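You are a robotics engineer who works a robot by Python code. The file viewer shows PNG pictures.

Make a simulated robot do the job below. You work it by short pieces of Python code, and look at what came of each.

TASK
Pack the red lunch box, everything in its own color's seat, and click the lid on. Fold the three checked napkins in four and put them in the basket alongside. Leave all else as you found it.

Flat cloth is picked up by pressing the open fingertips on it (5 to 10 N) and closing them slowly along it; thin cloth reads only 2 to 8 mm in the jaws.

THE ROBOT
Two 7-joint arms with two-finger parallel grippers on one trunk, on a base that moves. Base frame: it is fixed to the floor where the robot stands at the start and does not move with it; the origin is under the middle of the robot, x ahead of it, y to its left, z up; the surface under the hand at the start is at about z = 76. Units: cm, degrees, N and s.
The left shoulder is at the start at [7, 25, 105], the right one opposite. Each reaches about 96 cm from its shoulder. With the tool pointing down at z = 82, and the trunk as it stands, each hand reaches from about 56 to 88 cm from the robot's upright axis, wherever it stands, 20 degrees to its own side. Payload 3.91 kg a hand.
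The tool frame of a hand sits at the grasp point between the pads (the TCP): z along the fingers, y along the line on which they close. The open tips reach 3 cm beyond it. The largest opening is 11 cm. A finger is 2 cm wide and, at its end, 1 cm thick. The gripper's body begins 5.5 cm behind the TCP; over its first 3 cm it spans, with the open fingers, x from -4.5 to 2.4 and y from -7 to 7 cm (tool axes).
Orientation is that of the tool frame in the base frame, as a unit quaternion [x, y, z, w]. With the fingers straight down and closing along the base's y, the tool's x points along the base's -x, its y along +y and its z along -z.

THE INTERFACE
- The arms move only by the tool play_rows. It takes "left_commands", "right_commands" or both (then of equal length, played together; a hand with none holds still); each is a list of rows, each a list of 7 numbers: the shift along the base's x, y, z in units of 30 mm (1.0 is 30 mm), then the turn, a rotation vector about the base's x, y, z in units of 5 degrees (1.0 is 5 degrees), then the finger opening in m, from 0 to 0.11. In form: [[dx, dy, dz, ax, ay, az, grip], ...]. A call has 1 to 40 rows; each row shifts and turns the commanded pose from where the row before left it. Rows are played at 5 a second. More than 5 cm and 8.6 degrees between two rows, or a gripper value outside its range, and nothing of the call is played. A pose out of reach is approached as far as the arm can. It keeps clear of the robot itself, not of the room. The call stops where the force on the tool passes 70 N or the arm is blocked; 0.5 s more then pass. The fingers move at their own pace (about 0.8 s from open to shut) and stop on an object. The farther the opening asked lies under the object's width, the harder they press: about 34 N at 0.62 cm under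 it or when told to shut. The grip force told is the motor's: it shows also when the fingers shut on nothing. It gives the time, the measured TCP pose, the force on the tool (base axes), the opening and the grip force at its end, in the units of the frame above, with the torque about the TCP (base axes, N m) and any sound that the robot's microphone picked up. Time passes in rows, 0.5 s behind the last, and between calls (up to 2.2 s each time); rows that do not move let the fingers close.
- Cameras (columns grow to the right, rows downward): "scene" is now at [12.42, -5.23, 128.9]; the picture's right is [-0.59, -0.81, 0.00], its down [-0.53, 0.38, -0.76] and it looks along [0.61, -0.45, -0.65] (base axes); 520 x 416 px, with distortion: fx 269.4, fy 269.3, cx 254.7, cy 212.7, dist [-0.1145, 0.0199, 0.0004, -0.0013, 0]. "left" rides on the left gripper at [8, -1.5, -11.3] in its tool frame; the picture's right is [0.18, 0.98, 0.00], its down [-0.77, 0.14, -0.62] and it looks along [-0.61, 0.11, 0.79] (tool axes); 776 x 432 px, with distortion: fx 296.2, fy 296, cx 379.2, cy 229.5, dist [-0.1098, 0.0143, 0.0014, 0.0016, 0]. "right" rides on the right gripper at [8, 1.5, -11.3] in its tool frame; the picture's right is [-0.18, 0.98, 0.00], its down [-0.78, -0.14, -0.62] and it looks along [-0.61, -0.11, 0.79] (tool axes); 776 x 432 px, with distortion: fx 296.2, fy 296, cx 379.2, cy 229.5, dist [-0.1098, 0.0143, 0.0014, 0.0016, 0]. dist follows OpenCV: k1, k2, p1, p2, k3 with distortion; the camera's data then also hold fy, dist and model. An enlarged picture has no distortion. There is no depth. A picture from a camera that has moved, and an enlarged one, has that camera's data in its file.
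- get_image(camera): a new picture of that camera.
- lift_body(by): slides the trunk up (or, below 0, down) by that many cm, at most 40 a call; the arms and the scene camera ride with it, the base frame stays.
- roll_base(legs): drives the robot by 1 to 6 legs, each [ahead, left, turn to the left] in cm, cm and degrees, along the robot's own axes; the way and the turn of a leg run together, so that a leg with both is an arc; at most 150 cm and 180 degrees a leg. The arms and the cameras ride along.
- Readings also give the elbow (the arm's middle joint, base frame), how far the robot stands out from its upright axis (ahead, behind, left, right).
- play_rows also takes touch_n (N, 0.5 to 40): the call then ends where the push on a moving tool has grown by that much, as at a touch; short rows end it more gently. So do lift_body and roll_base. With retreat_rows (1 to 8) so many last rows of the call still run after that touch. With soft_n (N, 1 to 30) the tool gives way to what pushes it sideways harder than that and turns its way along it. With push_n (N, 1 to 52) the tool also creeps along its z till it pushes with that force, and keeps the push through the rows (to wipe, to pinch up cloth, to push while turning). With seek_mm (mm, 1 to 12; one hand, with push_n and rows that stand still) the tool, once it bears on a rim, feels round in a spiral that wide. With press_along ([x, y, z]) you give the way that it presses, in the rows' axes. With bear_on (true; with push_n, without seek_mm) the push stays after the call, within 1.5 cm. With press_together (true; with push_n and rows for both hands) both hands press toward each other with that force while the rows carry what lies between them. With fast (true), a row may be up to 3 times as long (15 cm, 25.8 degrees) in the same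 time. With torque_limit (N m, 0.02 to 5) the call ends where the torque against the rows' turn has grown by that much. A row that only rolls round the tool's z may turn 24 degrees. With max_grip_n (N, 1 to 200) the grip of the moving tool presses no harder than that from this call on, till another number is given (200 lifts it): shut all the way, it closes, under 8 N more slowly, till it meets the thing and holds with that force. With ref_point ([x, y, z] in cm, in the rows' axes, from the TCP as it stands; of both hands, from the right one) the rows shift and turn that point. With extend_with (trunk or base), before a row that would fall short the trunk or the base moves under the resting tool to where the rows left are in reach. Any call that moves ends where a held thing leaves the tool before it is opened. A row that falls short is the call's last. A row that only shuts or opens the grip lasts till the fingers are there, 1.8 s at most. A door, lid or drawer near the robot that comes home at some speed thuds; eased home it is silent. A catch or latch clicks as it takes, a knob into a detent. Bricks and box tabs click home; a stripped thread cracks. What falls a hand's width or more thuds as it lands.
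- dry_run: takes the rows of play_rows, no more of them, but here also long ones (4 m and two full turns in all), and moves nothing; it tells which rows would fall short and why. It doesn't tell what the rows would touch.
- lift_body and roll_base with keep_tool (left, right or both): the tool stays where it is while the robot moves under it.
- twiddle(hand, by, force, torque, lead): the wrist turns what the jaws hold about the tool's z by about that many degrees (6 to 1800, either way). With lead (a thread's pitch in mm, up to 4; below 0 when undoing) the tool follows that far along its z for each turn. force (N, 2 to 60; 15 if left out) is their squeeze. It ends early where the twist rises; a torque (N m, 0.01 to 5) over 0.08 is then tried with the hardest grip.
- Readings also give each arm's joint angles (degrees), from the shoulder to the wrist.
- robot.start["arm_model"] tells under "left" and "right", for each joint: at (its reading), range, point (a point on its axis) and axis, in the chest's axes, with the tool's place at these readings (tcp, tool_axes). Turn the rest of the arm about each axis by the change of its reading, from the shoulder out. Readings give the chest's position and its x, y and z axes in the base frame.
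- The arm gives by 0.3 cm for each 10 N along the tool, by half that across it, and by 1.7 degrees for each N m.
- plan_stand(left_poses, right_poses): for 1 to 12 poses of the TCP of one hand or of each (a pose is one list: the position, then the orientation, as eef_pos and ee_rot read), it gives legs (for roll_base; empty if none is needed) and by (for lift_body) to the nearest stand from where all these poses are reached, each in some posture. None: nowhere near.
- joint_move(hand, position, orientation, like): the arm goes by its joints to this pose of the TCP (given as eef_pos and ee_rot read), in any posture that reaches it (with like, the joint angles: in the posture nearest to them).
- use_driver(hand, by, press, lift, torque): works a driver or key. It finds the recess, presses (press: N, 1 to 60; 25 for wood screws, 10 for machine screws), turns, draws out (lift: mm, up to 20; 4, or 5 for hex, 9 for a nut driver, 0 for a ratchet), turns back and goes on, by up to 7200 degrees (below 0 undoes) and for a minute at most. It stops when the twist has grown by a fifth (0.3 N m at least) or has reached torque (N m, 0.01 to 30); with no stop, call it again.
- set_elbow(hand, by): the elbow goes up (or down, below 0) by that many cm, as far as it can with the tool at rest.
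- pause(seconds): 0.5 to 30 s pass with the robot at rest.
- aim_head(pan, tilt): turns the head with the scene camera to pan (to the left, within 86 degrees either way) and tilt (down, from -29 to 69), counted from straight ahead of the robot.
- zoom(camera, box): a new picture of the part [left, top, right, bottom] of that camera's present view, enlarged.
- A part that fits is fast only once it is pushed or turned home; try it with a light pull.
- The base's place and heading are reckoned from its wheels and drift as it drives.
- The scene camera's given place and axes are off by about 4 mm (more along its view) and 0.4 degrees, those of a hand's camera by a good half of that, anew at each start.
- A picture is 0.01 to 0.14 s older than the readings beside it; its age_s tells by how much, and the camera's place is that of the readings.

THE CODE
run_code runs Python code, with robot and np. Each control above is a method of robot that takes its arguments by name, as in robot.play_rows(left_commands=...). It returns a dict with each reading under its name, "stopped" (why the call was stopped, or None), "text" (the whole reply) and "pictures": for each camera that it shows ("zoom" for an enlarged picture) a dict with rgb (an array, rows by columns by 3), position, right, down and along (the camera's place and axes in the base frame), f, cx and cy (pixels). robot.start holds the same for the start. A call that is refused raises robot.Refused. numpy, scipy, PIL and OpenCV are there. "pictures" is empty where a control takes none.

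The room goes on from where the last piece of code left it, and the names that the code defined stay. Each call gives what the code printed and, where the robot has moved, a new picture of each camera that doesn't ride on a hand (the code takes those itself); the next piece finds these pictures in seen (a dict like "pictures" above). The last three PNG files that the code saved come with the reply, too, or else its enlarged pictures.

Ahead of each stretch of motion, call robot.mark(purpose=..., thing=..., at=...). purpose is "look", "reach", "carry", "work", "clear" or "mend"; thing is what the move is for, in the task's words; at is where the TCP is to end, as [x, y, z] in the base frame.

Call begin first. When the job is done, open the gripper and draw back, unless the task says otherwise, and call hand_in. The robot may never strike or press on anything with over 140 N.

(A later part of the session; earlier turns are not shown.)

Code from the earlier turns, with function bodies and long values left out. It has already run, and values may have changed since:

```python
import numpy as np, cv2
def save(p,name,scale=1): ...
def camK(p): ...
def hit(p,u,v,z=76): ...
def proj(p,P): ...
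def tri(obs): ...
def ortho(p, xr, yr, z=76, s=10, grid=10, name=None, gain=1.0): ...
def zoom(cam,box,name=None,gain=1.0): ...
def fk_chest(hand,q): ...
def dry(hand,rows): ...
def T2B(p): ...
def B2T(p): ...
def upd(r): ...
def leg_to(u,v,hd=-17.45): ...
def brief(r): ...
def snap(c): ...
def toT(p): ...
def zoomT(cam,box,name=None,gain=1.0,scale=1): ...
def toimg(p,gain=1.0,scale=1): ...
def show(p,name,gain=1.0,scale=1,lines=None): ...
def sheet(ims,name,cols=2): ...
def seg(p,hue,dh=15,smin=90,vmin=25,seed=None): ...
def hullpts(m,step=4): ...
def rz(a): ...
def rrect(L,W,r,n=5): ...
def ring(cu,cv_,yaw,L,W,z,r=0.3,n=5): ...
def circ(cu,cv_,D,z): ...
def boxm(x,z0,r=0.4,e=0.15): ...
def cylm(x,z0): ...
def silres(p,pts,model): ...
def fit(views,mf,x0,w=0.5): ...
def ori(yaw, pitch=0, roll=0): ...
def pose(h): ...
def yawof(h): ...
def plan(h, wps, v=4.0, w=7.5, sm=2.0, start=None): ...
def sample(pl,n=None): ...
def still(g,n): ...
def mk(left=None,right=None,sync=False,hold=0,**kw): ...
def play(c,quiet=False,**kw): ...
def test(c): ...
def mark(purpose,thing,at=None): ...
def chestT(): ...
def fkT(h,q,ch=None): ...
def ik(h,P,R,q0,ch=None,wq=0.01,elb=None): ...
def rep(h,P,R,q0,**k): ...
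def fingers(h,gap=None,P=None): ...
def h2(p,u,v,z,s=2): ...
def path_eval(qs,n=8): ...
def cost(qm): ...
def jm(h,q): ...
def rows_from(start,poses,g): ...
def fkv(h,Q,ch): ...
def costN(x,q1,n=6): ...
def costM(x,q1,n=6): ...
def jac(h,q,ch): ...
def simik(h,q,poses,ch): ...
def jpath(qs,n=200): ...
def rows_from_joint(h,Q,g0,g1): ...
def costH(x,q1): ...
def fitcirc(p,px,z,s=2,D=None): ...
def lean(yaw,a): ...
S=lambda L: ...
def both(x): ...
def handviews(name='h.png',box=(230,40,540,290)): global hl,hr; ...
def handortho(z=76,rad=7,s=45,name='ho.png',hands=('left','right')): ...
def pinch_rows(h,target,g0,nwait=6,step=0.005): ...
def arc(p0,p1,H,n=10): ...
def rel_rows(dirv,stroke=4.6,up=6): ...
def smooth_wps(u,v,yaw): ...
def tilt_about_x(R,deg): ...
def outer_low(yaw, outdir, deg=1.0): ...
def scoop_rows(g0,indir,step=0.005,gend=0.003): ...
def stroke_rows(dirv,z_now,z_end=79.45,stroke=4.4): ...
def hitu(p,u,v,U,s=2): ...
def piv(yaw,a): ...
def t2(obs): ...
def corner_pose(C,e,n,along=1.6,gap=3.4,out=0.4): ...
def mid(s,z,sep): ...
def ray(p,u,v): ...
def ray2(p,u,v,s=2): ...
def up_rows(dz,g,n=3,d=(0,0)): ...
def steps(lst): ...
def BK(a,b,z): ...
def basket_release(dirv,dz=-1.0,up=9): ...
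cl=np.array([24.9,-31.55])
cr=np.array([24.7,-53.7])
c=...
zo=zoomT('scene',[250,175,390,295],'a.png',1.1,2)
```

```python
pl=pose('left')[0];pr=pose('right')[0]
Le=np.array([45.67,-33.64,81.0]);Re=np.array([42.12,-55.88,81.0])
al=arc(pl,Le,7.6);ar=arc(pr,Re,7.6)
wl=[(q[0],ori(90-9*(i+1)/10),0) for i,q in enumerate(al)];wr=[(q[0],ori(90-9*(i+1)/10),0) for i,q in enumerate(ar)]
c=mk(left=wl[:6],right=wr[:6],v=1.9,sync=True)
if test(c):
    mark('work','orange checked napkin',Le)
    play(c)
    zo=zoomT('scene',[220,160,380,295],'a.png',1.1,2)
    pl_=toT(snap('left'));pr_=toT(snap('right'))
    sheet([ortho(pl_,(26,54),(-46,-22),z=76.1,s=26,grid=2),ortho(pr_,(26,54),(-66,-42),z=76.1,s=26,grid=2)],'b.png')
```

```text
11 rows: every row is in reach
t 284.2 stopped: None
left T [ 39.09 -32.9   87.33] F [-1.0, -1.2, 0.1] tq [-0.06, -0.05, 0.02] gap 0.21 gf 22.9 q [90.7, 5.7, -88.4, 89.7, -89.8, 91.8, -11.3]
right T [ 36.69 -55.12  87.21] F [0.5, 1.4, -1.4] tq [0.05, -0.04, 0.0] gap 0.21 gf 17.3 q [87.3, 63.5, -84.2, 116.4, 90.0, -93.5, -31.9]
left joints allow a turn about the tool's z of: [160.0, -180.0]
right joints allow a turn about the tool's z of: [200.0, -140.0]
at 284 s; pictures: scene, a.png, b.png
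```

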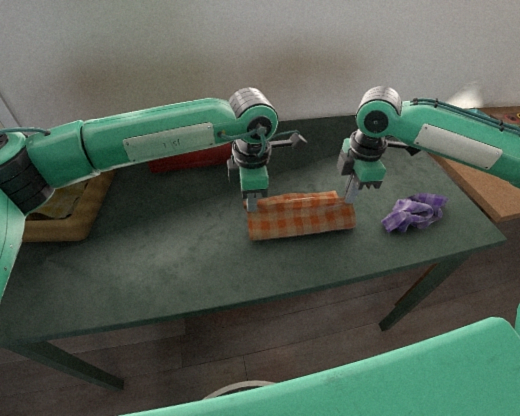

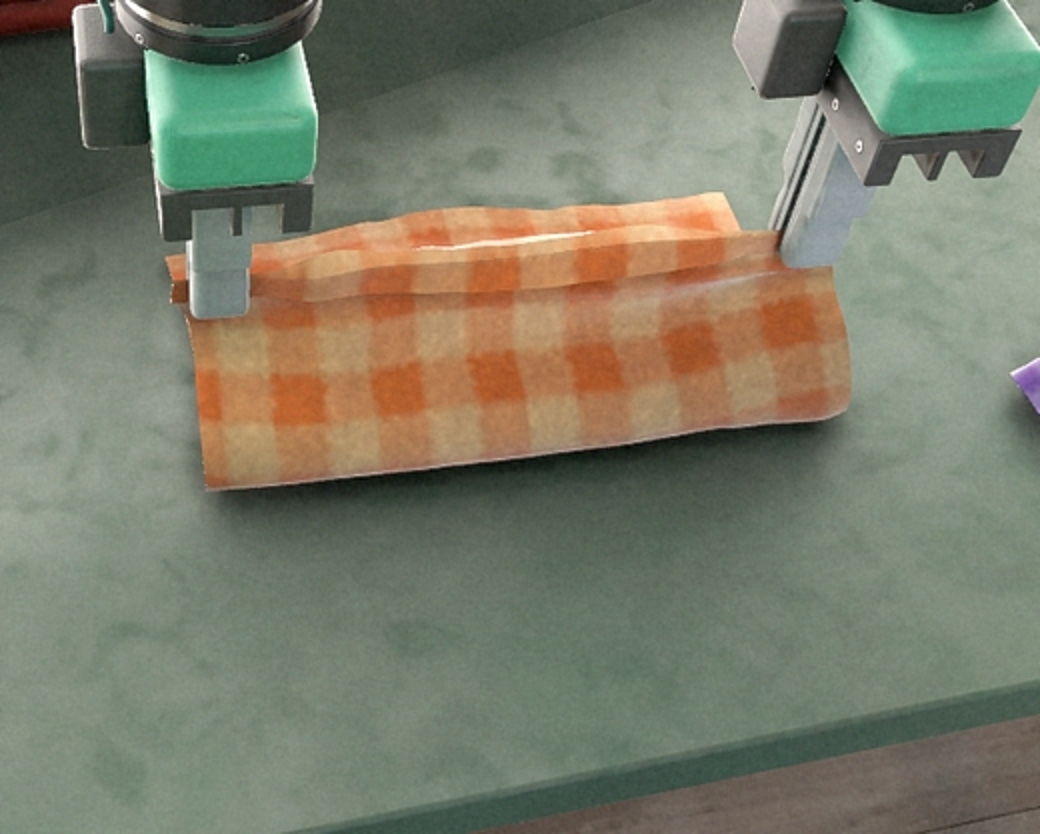

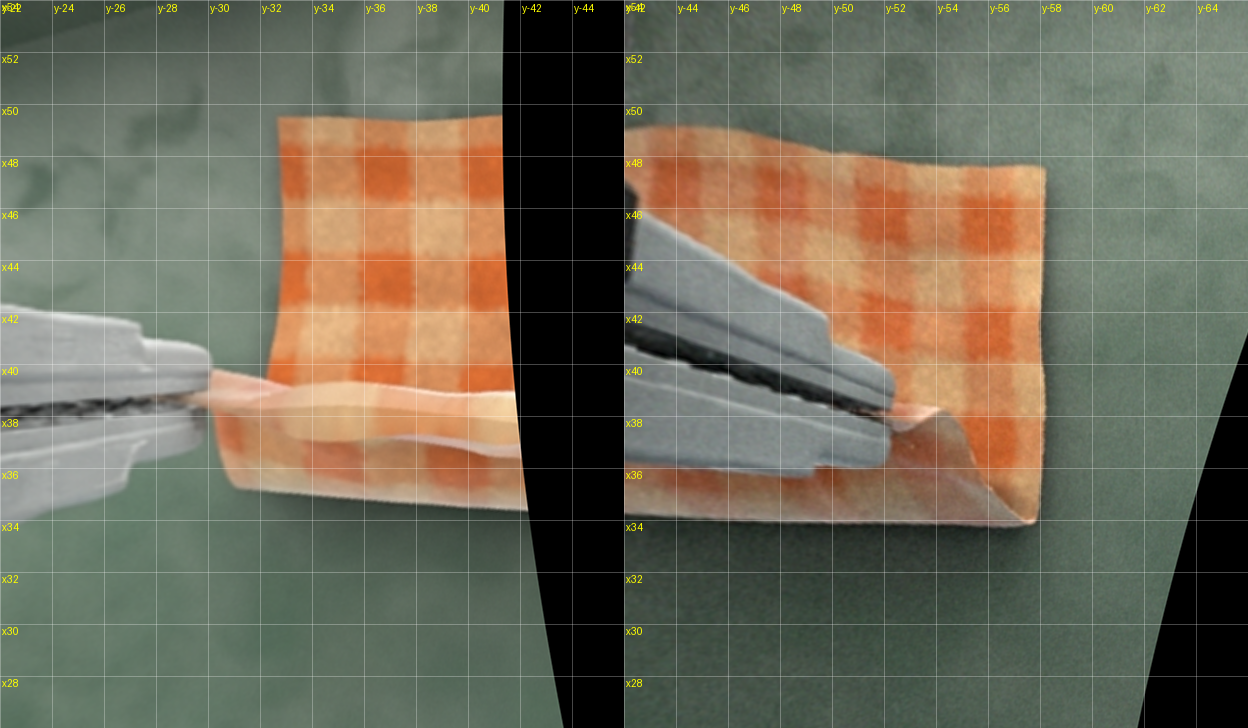

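```python
pl=pose('left')[0];pr=pose('right')[0]
Le=np.array([45.7,-34.15,81.1]);Re=np.array([44.05,-56.2,81.1])
def down_arc(p0,p1,n=4):
    out=[]
    for a in np.linspace(0.35,np.pi/2,n+1)[1:]:
        s=(np.sin(a)-np.sin(0.35))/(1-np.sin(0.35)); t=1-np.cos(a)/np.cos(0.35)
        q=p0+(p1-p0)*s; q[2]=p0[2]+(p1[2]-p0[2])*t; out.append(q)
    return out
c=mk(left=[(q,85.7,0) for q in down_arc(pl,Le)],right=[(q,85.7,0) for q in down_arc(pr,Re)],v=1.8,sync=True)
if test(c):
    play(c)
    zo=zoomT('scene',[220,160,380,295],'a.png',1.1,2)
    pl_=toT(snap('left'));pr_=toT(snap('right'))
    sheet([ortho(pl_,(32,54),(-46,-24),z=76.2,s=30,grid=2),ortho(pr_,(32,54),(-66,-44),z=76.2,s=30,grid=2)],'b.png')
```

```text
8 rows: every row is in reach
t 286.3 stopped: None
left T [ 45.68 -34.11  81.06] F [-0.4, 0.0, 0.2] tq [-0.04, -0.05, 0.02] gap 0.21 gf 22.8 q [86.1, 1.6, -91.5, 74.6, -93.4, 87.2, -21.3]
right T [ 44.08 -56.26  81.07] F [-0.1, -0.1, -0.8] tq [0.08, -0.05, 0.01] gap 0.21 gf 17.6 q [81.7, 57.0, -85.7, 101.8, 84.7, -87.9, -41.3]
left joints allow a turn about the tool's z of: [150.0, -190.0]
right joints allow a turn about the tool's z of: [210.0, -130.0]
at 286 s; pictures: scene, a.png, b.png
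```

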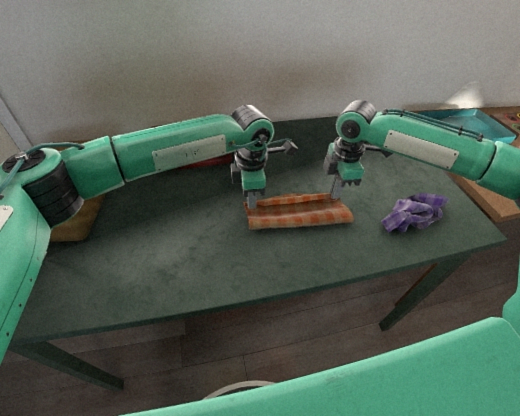

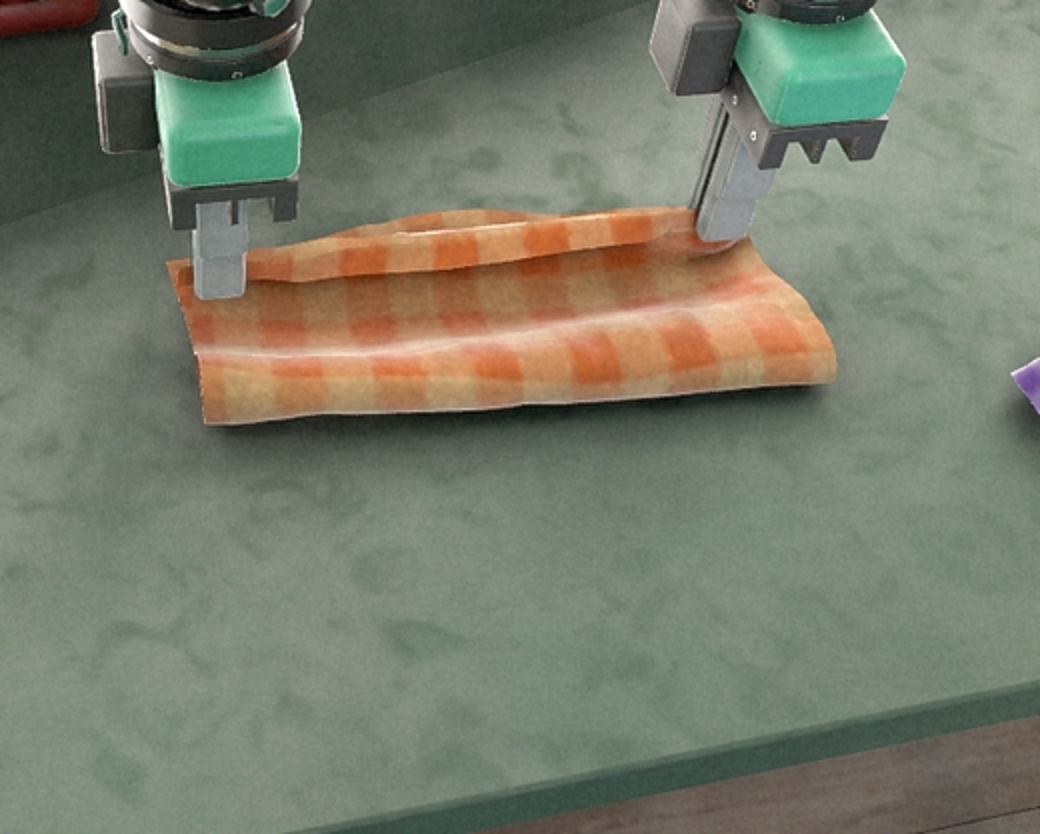

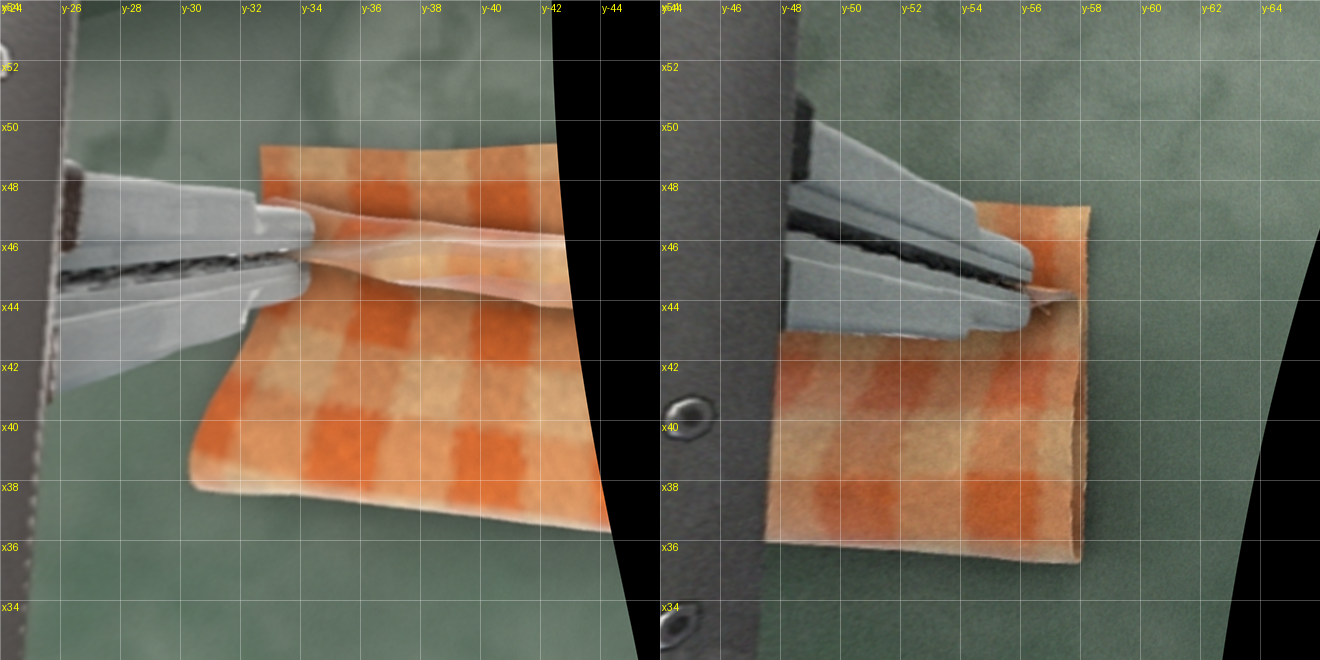

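```python
d=np.array([0.997,-0.075])
mark('clear','orange checked napkin',[50,-34.4,85.4])
sl=stroke_rows(d,81.05,79.35,4.4); sr=stroke_rows(d,81.05,79.3,4.3)
play({'left_commands':sl[:5],'right_commands':sr[:5]})
pl_=toT(snap('left'));pr_=toT(snap('right'))
sheet([ortho(pl_,(32,54),(-46,-24),z=76.2,s=30,grid=2),ortho(pr_,(32,54),(-66,-44),z=76.2,s=30,grid=2)],'b.png')
handviews('h.png',(250,60,620,300))
```

```text
t 288.0 stopped: None
left T [ 49.31 -34.38  80.41] F [-0.3, 0.2, 0.1] tq [-0.03, -0.04, 0.01] gap 2.81 gf 0.1 q [85.5, -1.2, -91.8, 65.4, -93.4, 86.6, -27.7]
right T [ 47.69 -56.53  80.37] F [-0.4, -0.5, -1.4] tq [0.09, -0.05, 0.0] gap 2.81 gf 0.1 q [81.5, 53.3, -86.3, 94.2, 84.7, -87.0, -45.2]
left joints allow a turn about the tool's z of: [140.0, -200.0]
right joints allow a turn about the tool's z of: [220.0, -120.0]
at 288 s; pictures: scene, b.png, h.png
```

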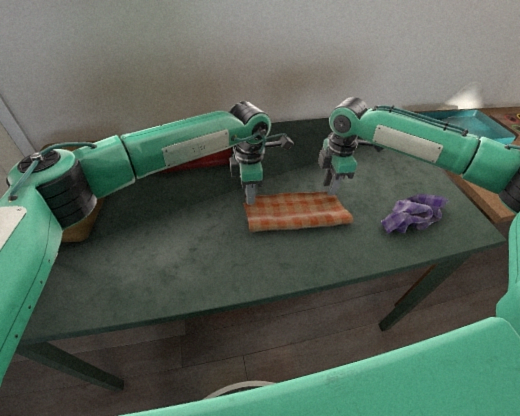

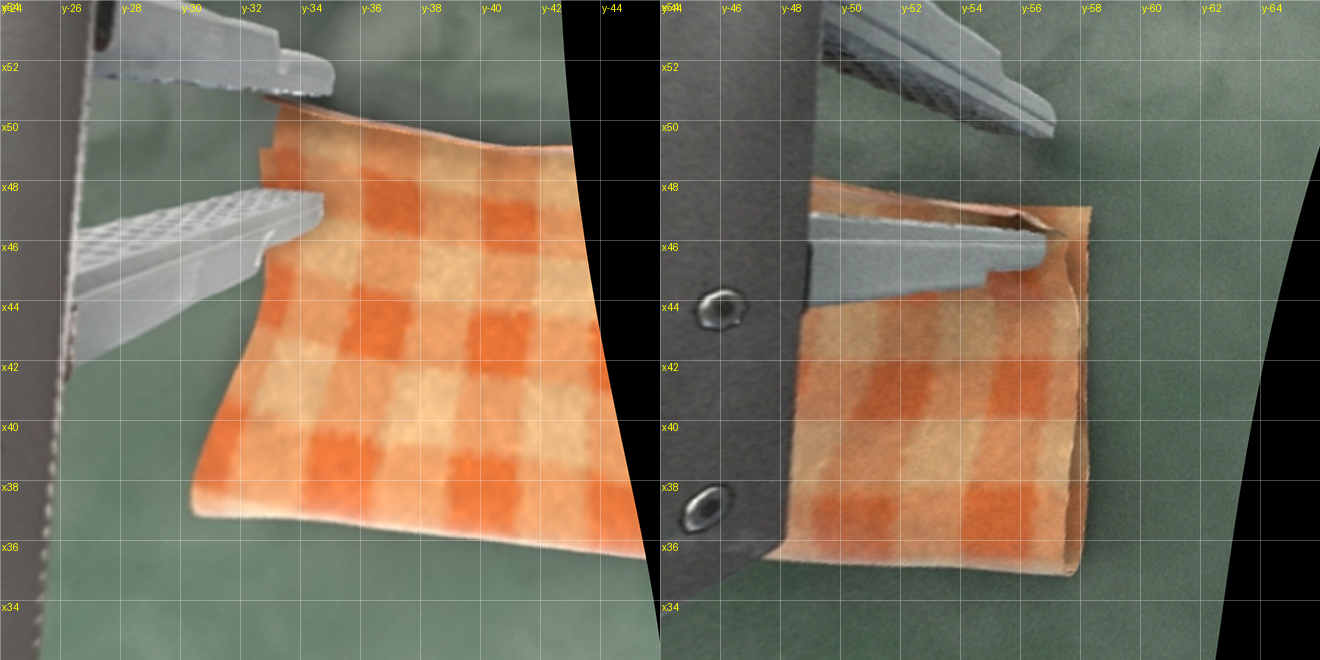

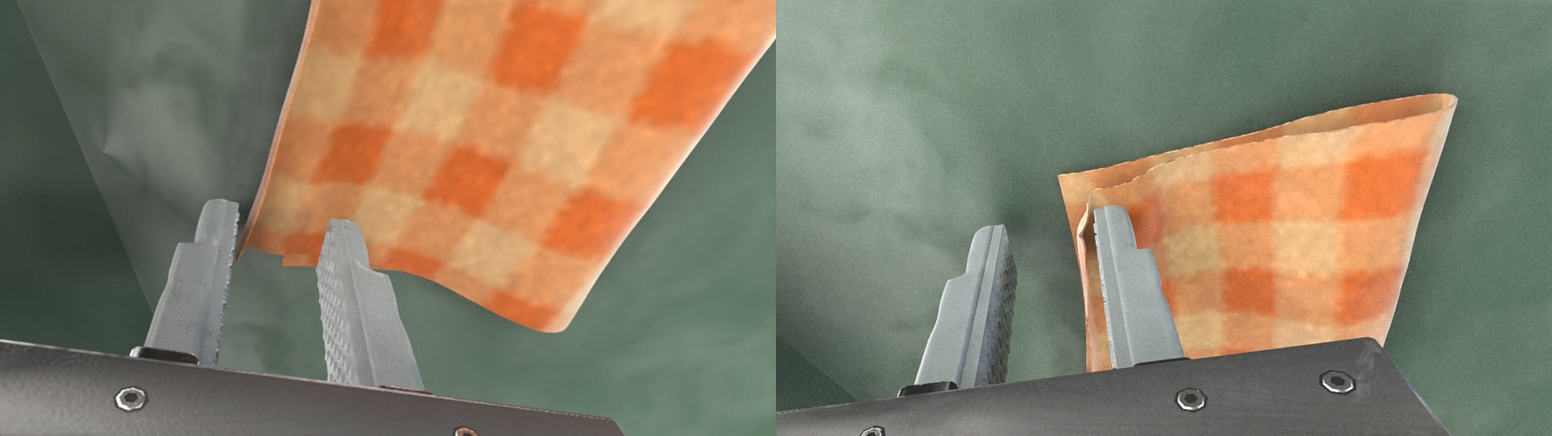

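```python
nR=np.array([0.04,1.0]);nR/=np.linalg.norm(nR)
pl=pose('left')[0];pr=pose('right')[0]
mark('reach','orange checked napkin',[41.2,-56.2,82.3])
c=mk(left=[(pl+[0,0,4],None,0.03,2),((46,-28,88),None,0.04),((40,-11,88),86,0.056)],right=[(pr+[0,0,4],None,0.03,2),((44,-56.4,85.5),45,0.044),((41.2,-56.2,82.6),outer_low(-2.3,-nR,1.0),0.048)],v=3.0,w=8.3,sync=True)
if test(c):
    play(c)
    zo=zoomT('scene',[220,160,380,295],'a.png',1.1,2)
    ortho(toT(snap('right')),(32,54),(-62,-36),z=76.3,s=32,grid=1,name='b.png')
    ortho(zo,(30,54),(-62,-28),z=76.4,s=26,grid=2,name='c.png')
```

```text
15 rows: every row is in reach
t 291.5 stopped: None
left T [ 39.93 -10.99  87.96] F [-0.2, 0.0, 0.1] tq [-0.01, -0.03, 0.01] gap 5.56 gf 0.1 q [90.6, 36.1, -87.3, 108.4, -89.2, 92.3, -21.8]
right T [ 41.15 -56.15  82.59] F [-0.6, -0.1, -1.2] tq [0.03, -0.08, 0.0] gap 4.71 gf 0.0 q [82.1, 60.4, -84.7, 107.4, 86.4, -88.9, 49.4]
left joints allow a turn about the tool's z of: [150.0, -190.0]
right joints allow a turn about the tool's z of: [120.0, -220.0]
at 292 s; pictures: scene, a.png, b.png, c.png
```

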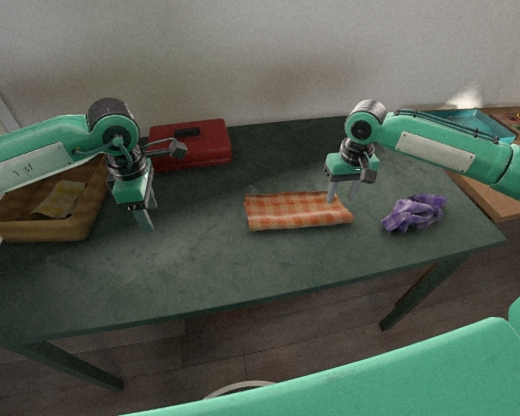

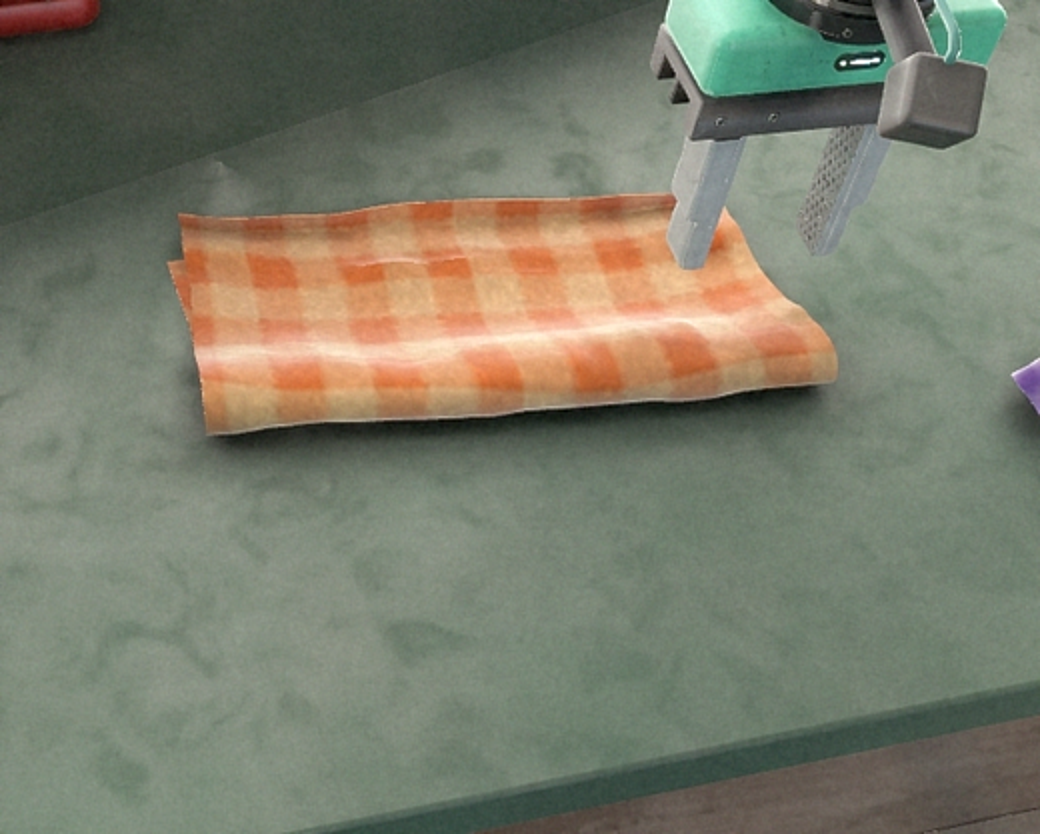

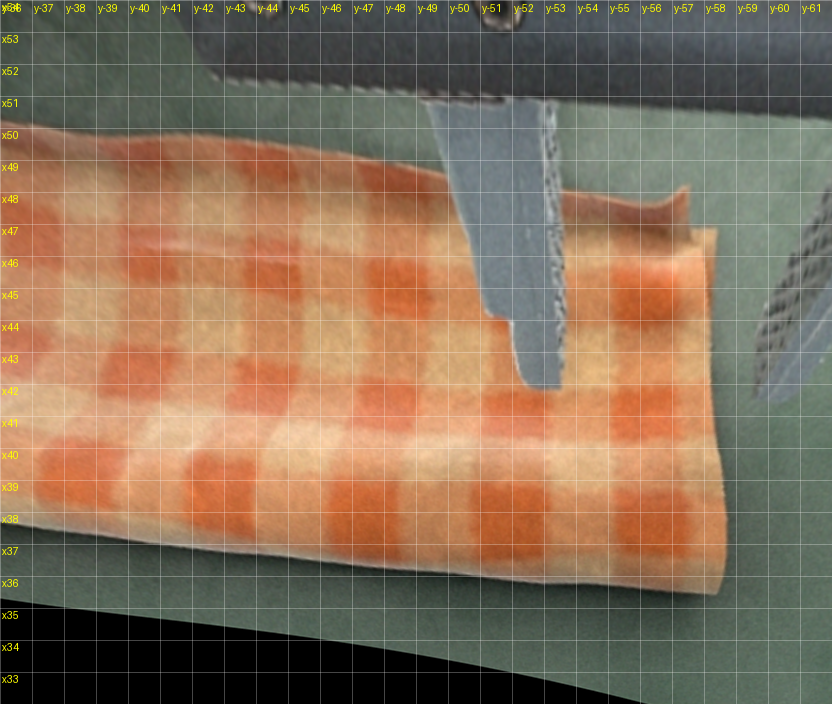

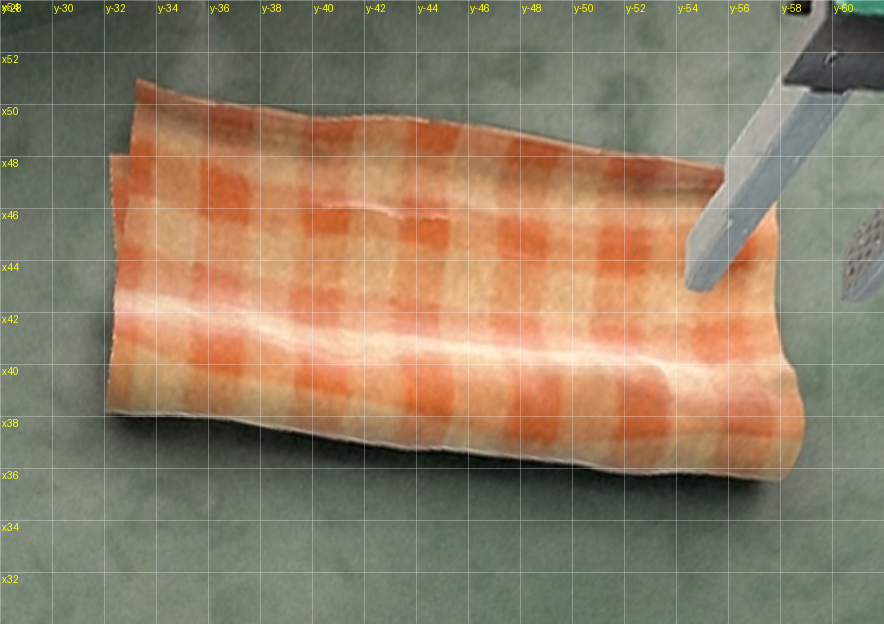

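```python
mark('work','orange checked napkin',[41.5,-54,79.2])
c=mk(right=[((41.4,-56.3,80.2),None,0.048,1.6),((41.4,-56.3,79.45),None,None,0.7)],sm=1.0)
play(c,quiet=True)
play({'right_commands':still(0.048,4)+scoop_rows(0.048,nR)+still(0,1)},push_n=8)
zo=zoomT('scene',[235,160,380,275],'a.png',1.1,2)
zoomT('right',[100,60,560,320],'b.png',0.9,1.5);
```

```text
t 296.0 stopped: None
left T [ 39.9  -10.97  87.98] F [-0.2, 0.3, 0.1] tq [-0.04, -0.03, 0.01] gap 5.56 gf 0.1 q [90.5, 36.1, -87.3, 108.3, -89.2, 92.3, -21.8]
right T [ 41.52 -54.12  79.13] F [-1.1, -2.2, 8.2] tq [0.01, -0.03, 0.0] gap 0.36 gf 33.9 q [78.6, 57.6, -85.3, 106.6, 83.2, -86.0, 51.5]
right joints allow a turn about the tool's z of: [120.0, -220.0]
at 296 s; pictures: scene, a.png, b.png
```

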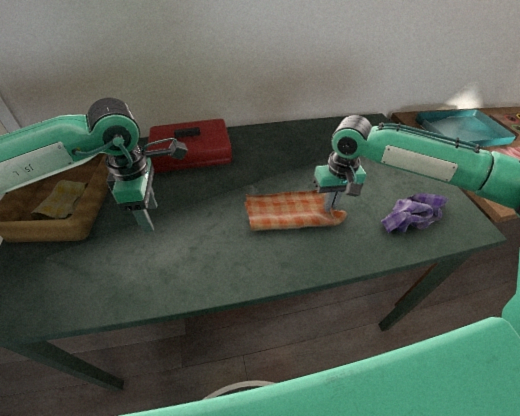

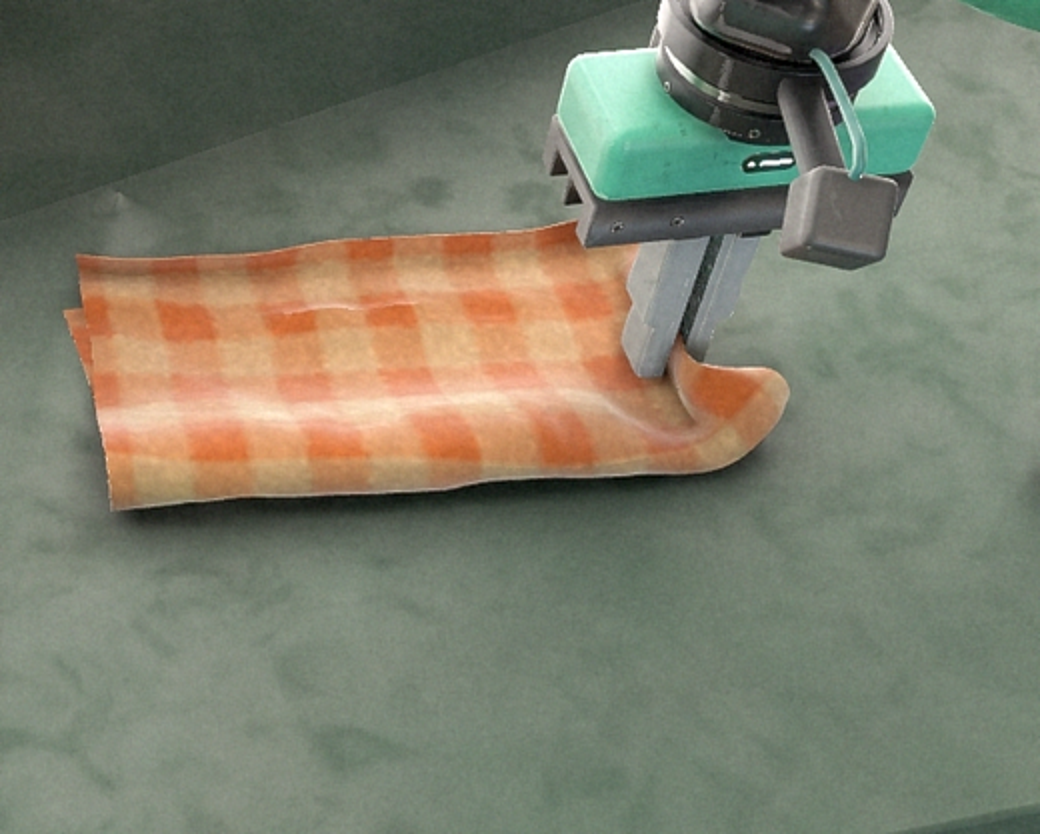

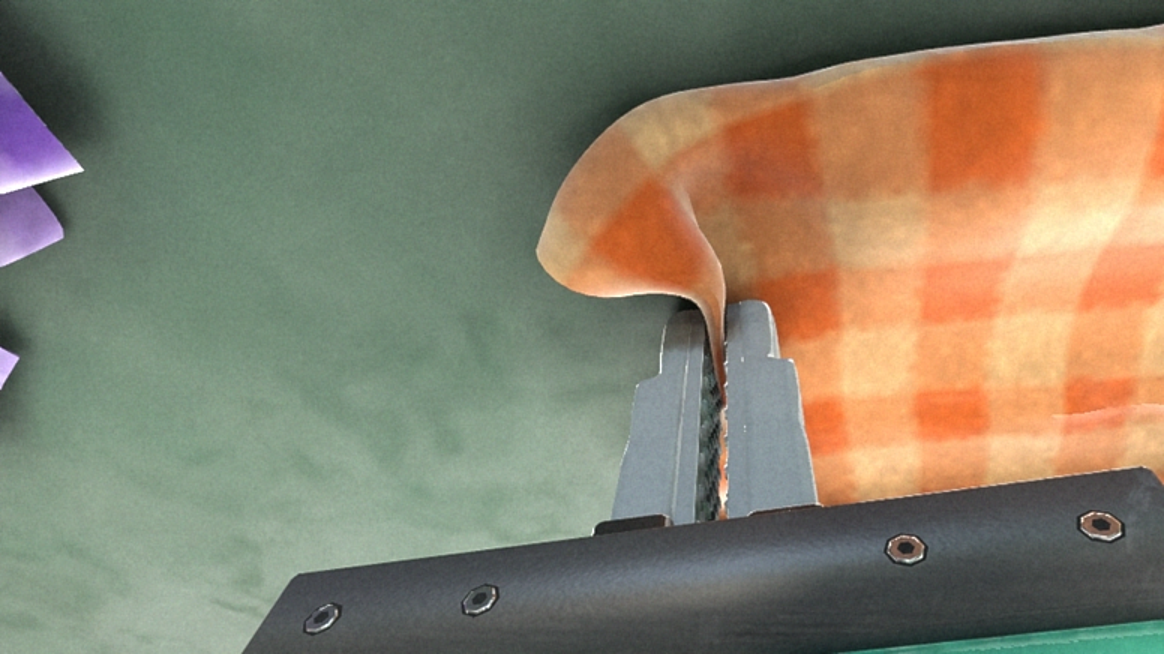

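```python
pr=pose('right')[0]; Re=np.array([43.0,-36.5,81.5])
w=arc(pr,Re,6.6); n=len(w)
w=[(q[0],ori(-2.3-4.4*(i+1)/n),0) for i,q in enumerate(w)]
c=mk(right=w,v=1.8)
if test(c):
    mark('work','orange checked napkin',Re)
    play(c)
    zo=zoomT('scene',[220,160,350,265],'a.png',1.1,2)
    zoomT('right',[160,40,560,320],'b.png',0.9,1.5)
    ortho(toT(snap('right')),(32,54),(-50,-26),z=76.5,s=32,grid=1,name='c.png')
```

```text
16 rows: every row is in reach
t 299.7 stopped: None
left T [ 39.94 -10.9   87.97] F [-0.2, 0.1, 0.3] tq [-0.02, -0.04, 0.0] gap 5.56 gf 0.2 q [90.6, 36.2, -87.3, 108.5, -89.2, 92.4, -21.7]
right T [ 42.98 -36.35  81.17] F [0.0, -0.5, -1.2] tq [0.07, 0.0, 0.0] gap 0.34 gf 33.9 q [81.6, 34.9, -85.8, 102.0, 83.3, -91.2, 73.2]
right joints allow a turn about the tool's z of: [100.0, -240.0]
at 300 s; pictures: scene, a.png, b.png, c.png
```

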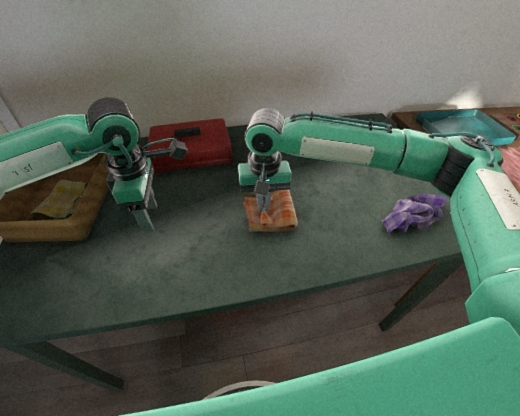

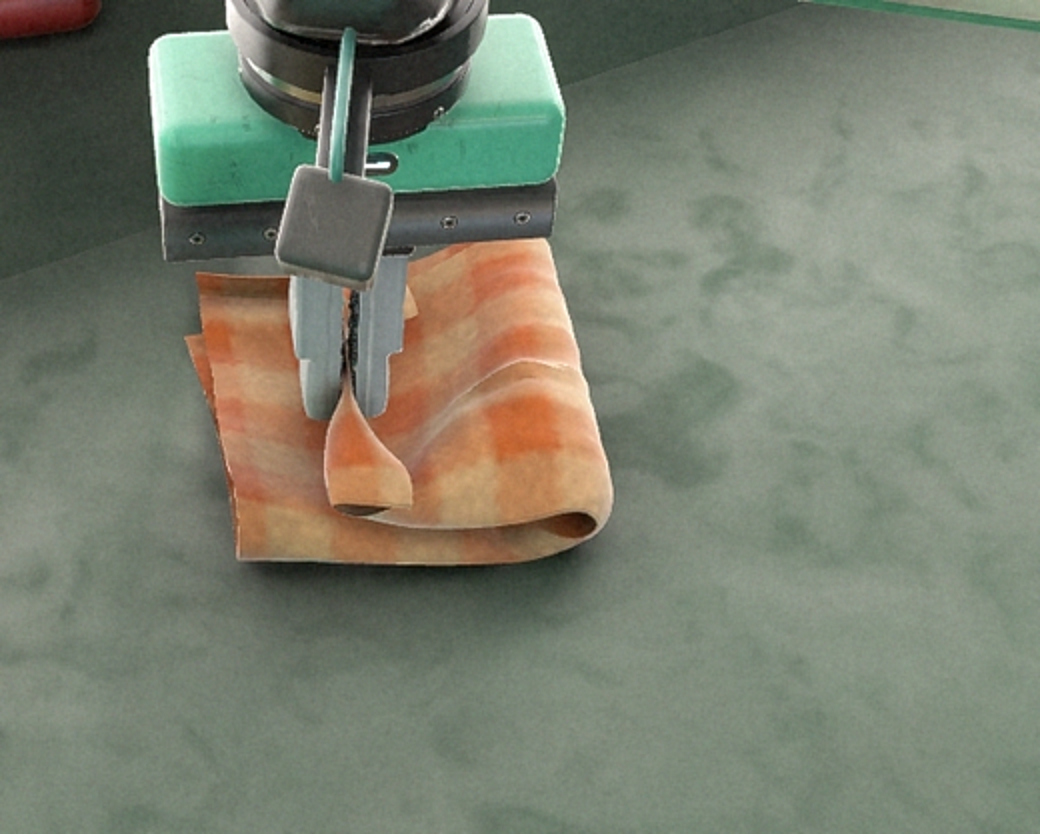

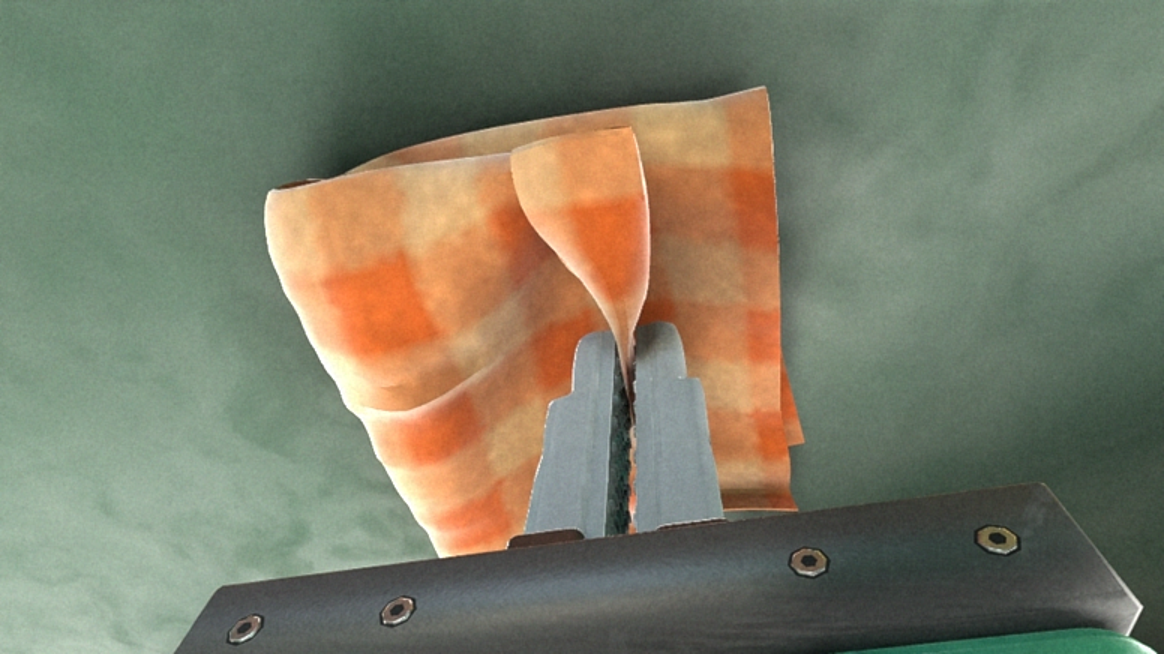

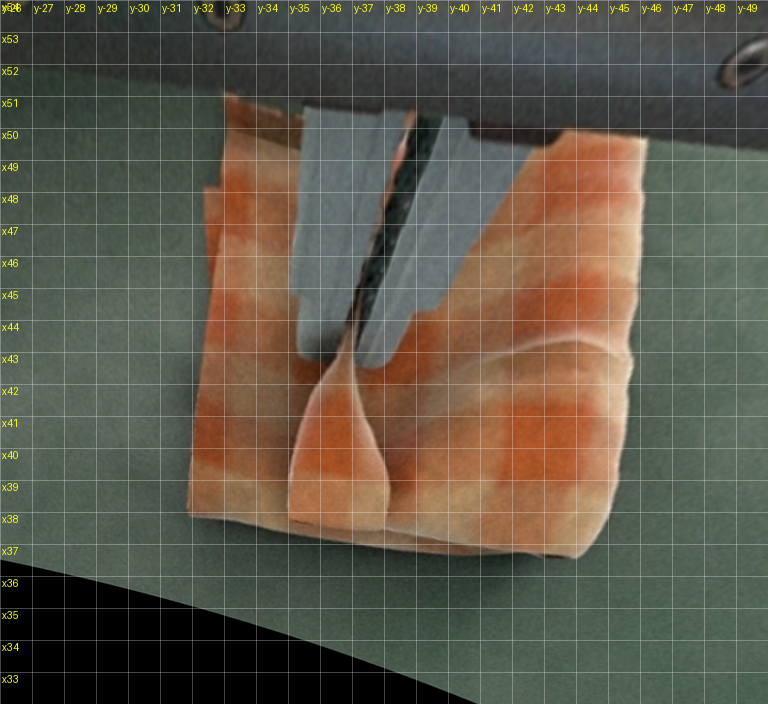

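```python
d=np.array([0.1,0.995])
mark('clear','orange checked napkin',[43.4,-32,86.5])
sr=stroke_rows(d,81.17,79.45,4.6)
play({'right_commands':sr[:5]})
zo=zoomT('scene',[220,160,350,265],'a.png',1.1,2)
zoomT('right',[160,40,560,320],'b.png',0.9,1.5)
ortho(toT(snap('right')),(32,54),(-50,-26),z=76.5,s=32,grid=1,name='c.png');
```

```text
t 301.9 stopped: None
left T [ 39.94 -10.88  87.96] F [-0.3, 0.1, 0.3] tq [-0.03, -0.05, 0.0] gap 5.56 gf 0.1 q [90.6, 36.2, -87.3, 108.5, -89.2, 92.4, -21.7]
right T [ 43.29 -32.83  80.48] F [0.0, -0.3, -1.4] tq [0.04, -0.01, -0.01] gap 2.86 gf 0.0 q [80.9, 30.1, -85.9, 99.4, 82.3, -91.2, 75.5]
right joints allow a turn about the tool's z of: [100.0, -240.0]
at 302 s; pictures: scene, a.png, b.png, c.png
```

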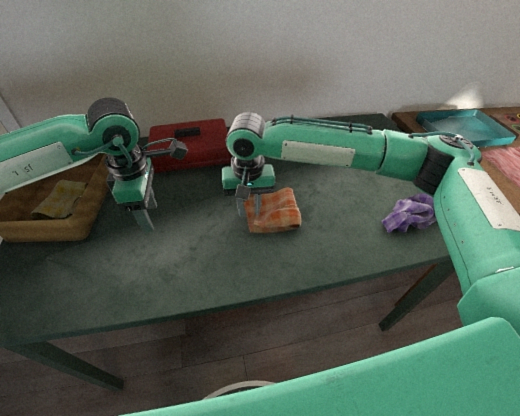

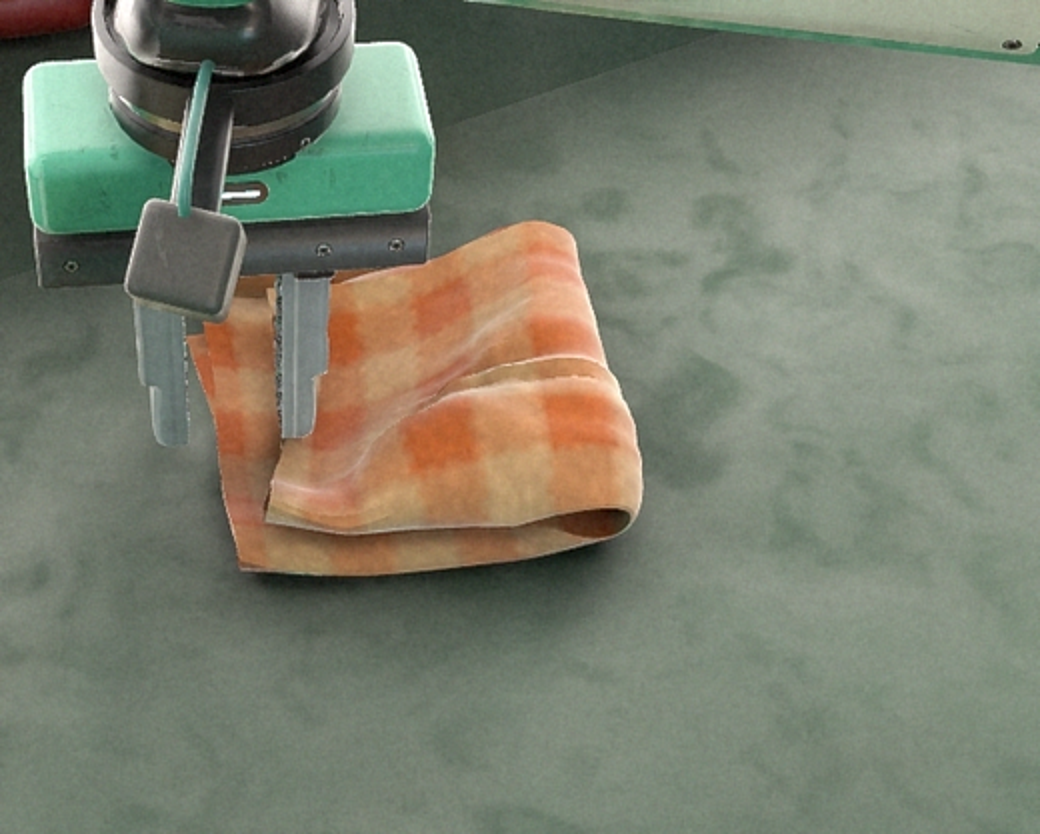

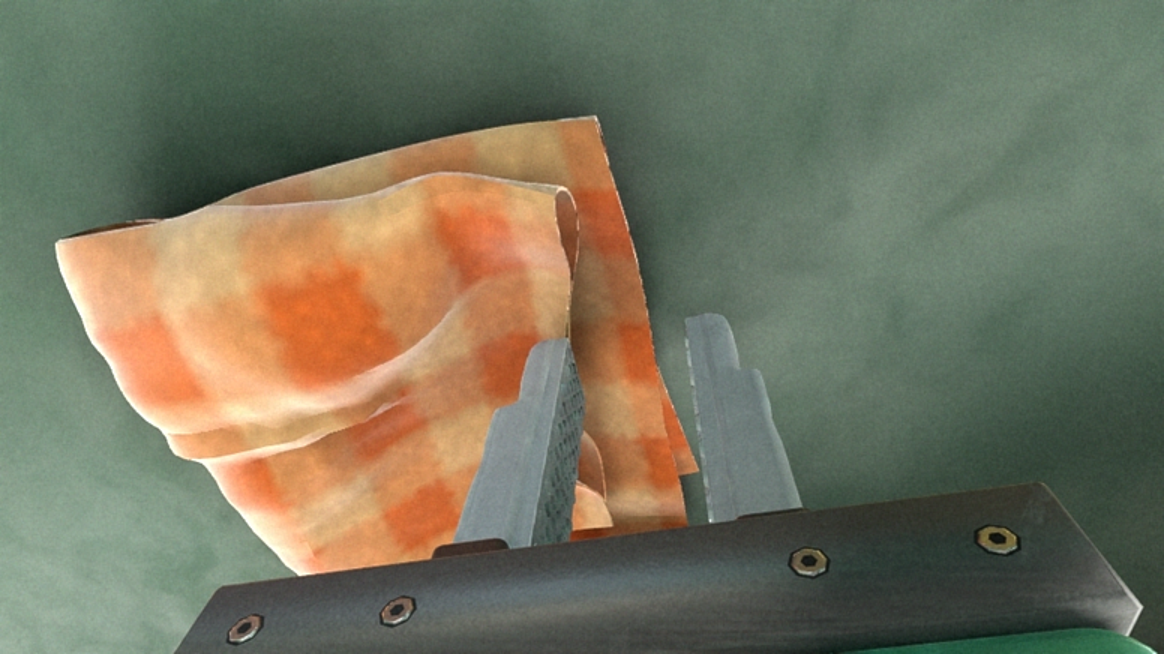

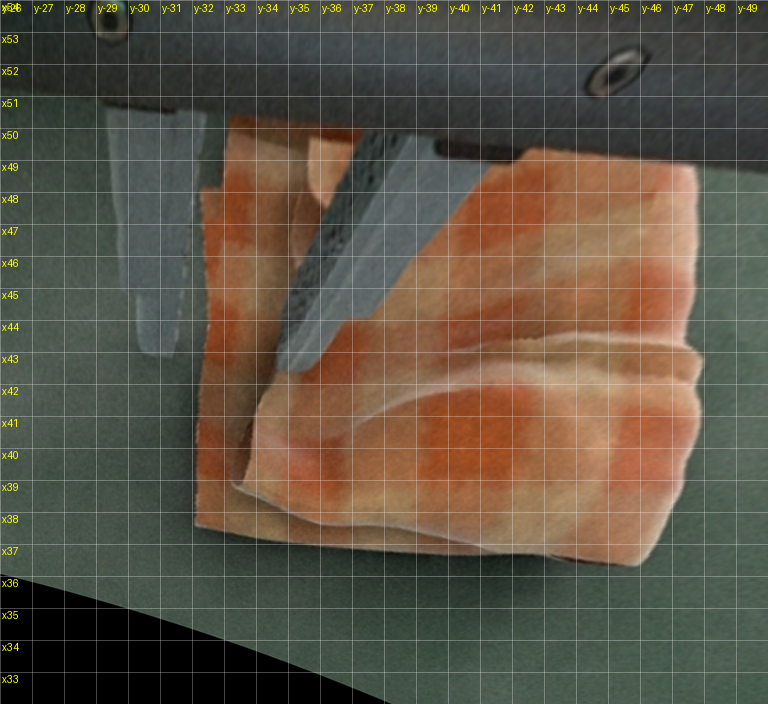

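```python
pr=pose('right')[0]
mark('work','orange checked napkin',[44.6,-42,83.6])
c=mk(right=[(pr+[0,0,2.6],None,0.028,1.8),((44.2,-38,84.5),None,0.03),((44.6,-42,83.8),outer_low(-6.7,(0,1),1.5),0.03)],v=2.8,sm=1.5)
play(c)
zo=zoomT('scene',[220,160,350,265],'a.png',1.1,2)
zr=zoomT('right',[200,40,620,320],'b.png',0.9,1.5)
ortho(toT(snap('right')),(32,54),(-50,-26),z=76.5,s=32,grid=1,name='c.png');
```

```text
t 303.9 stopped: None
left T [ 39.95 -10.9   87.96] F [-0.3, 0.3, 0.1] tq [-0.04, -0.04, 0.0] gap 5.56 gf 0.1 q [90.5, 36.2, -87.3, 108.5, -89.2, 92.3, -21.7]
right T [ 44.64 -42.1   83.73] F [-0.1, -0.4, -1.0] tq [0.06, -0.02, 0.01] gap 2.86 gf 0.1 q [83.2, 40.6, -83.9, 101.3, 84.5, -93.7, 66.7]
right joints allow a turn about the tool's z of: [100.0, -230.0]
at 304 s; pictures: scene, a.png, b.png, c.png
```

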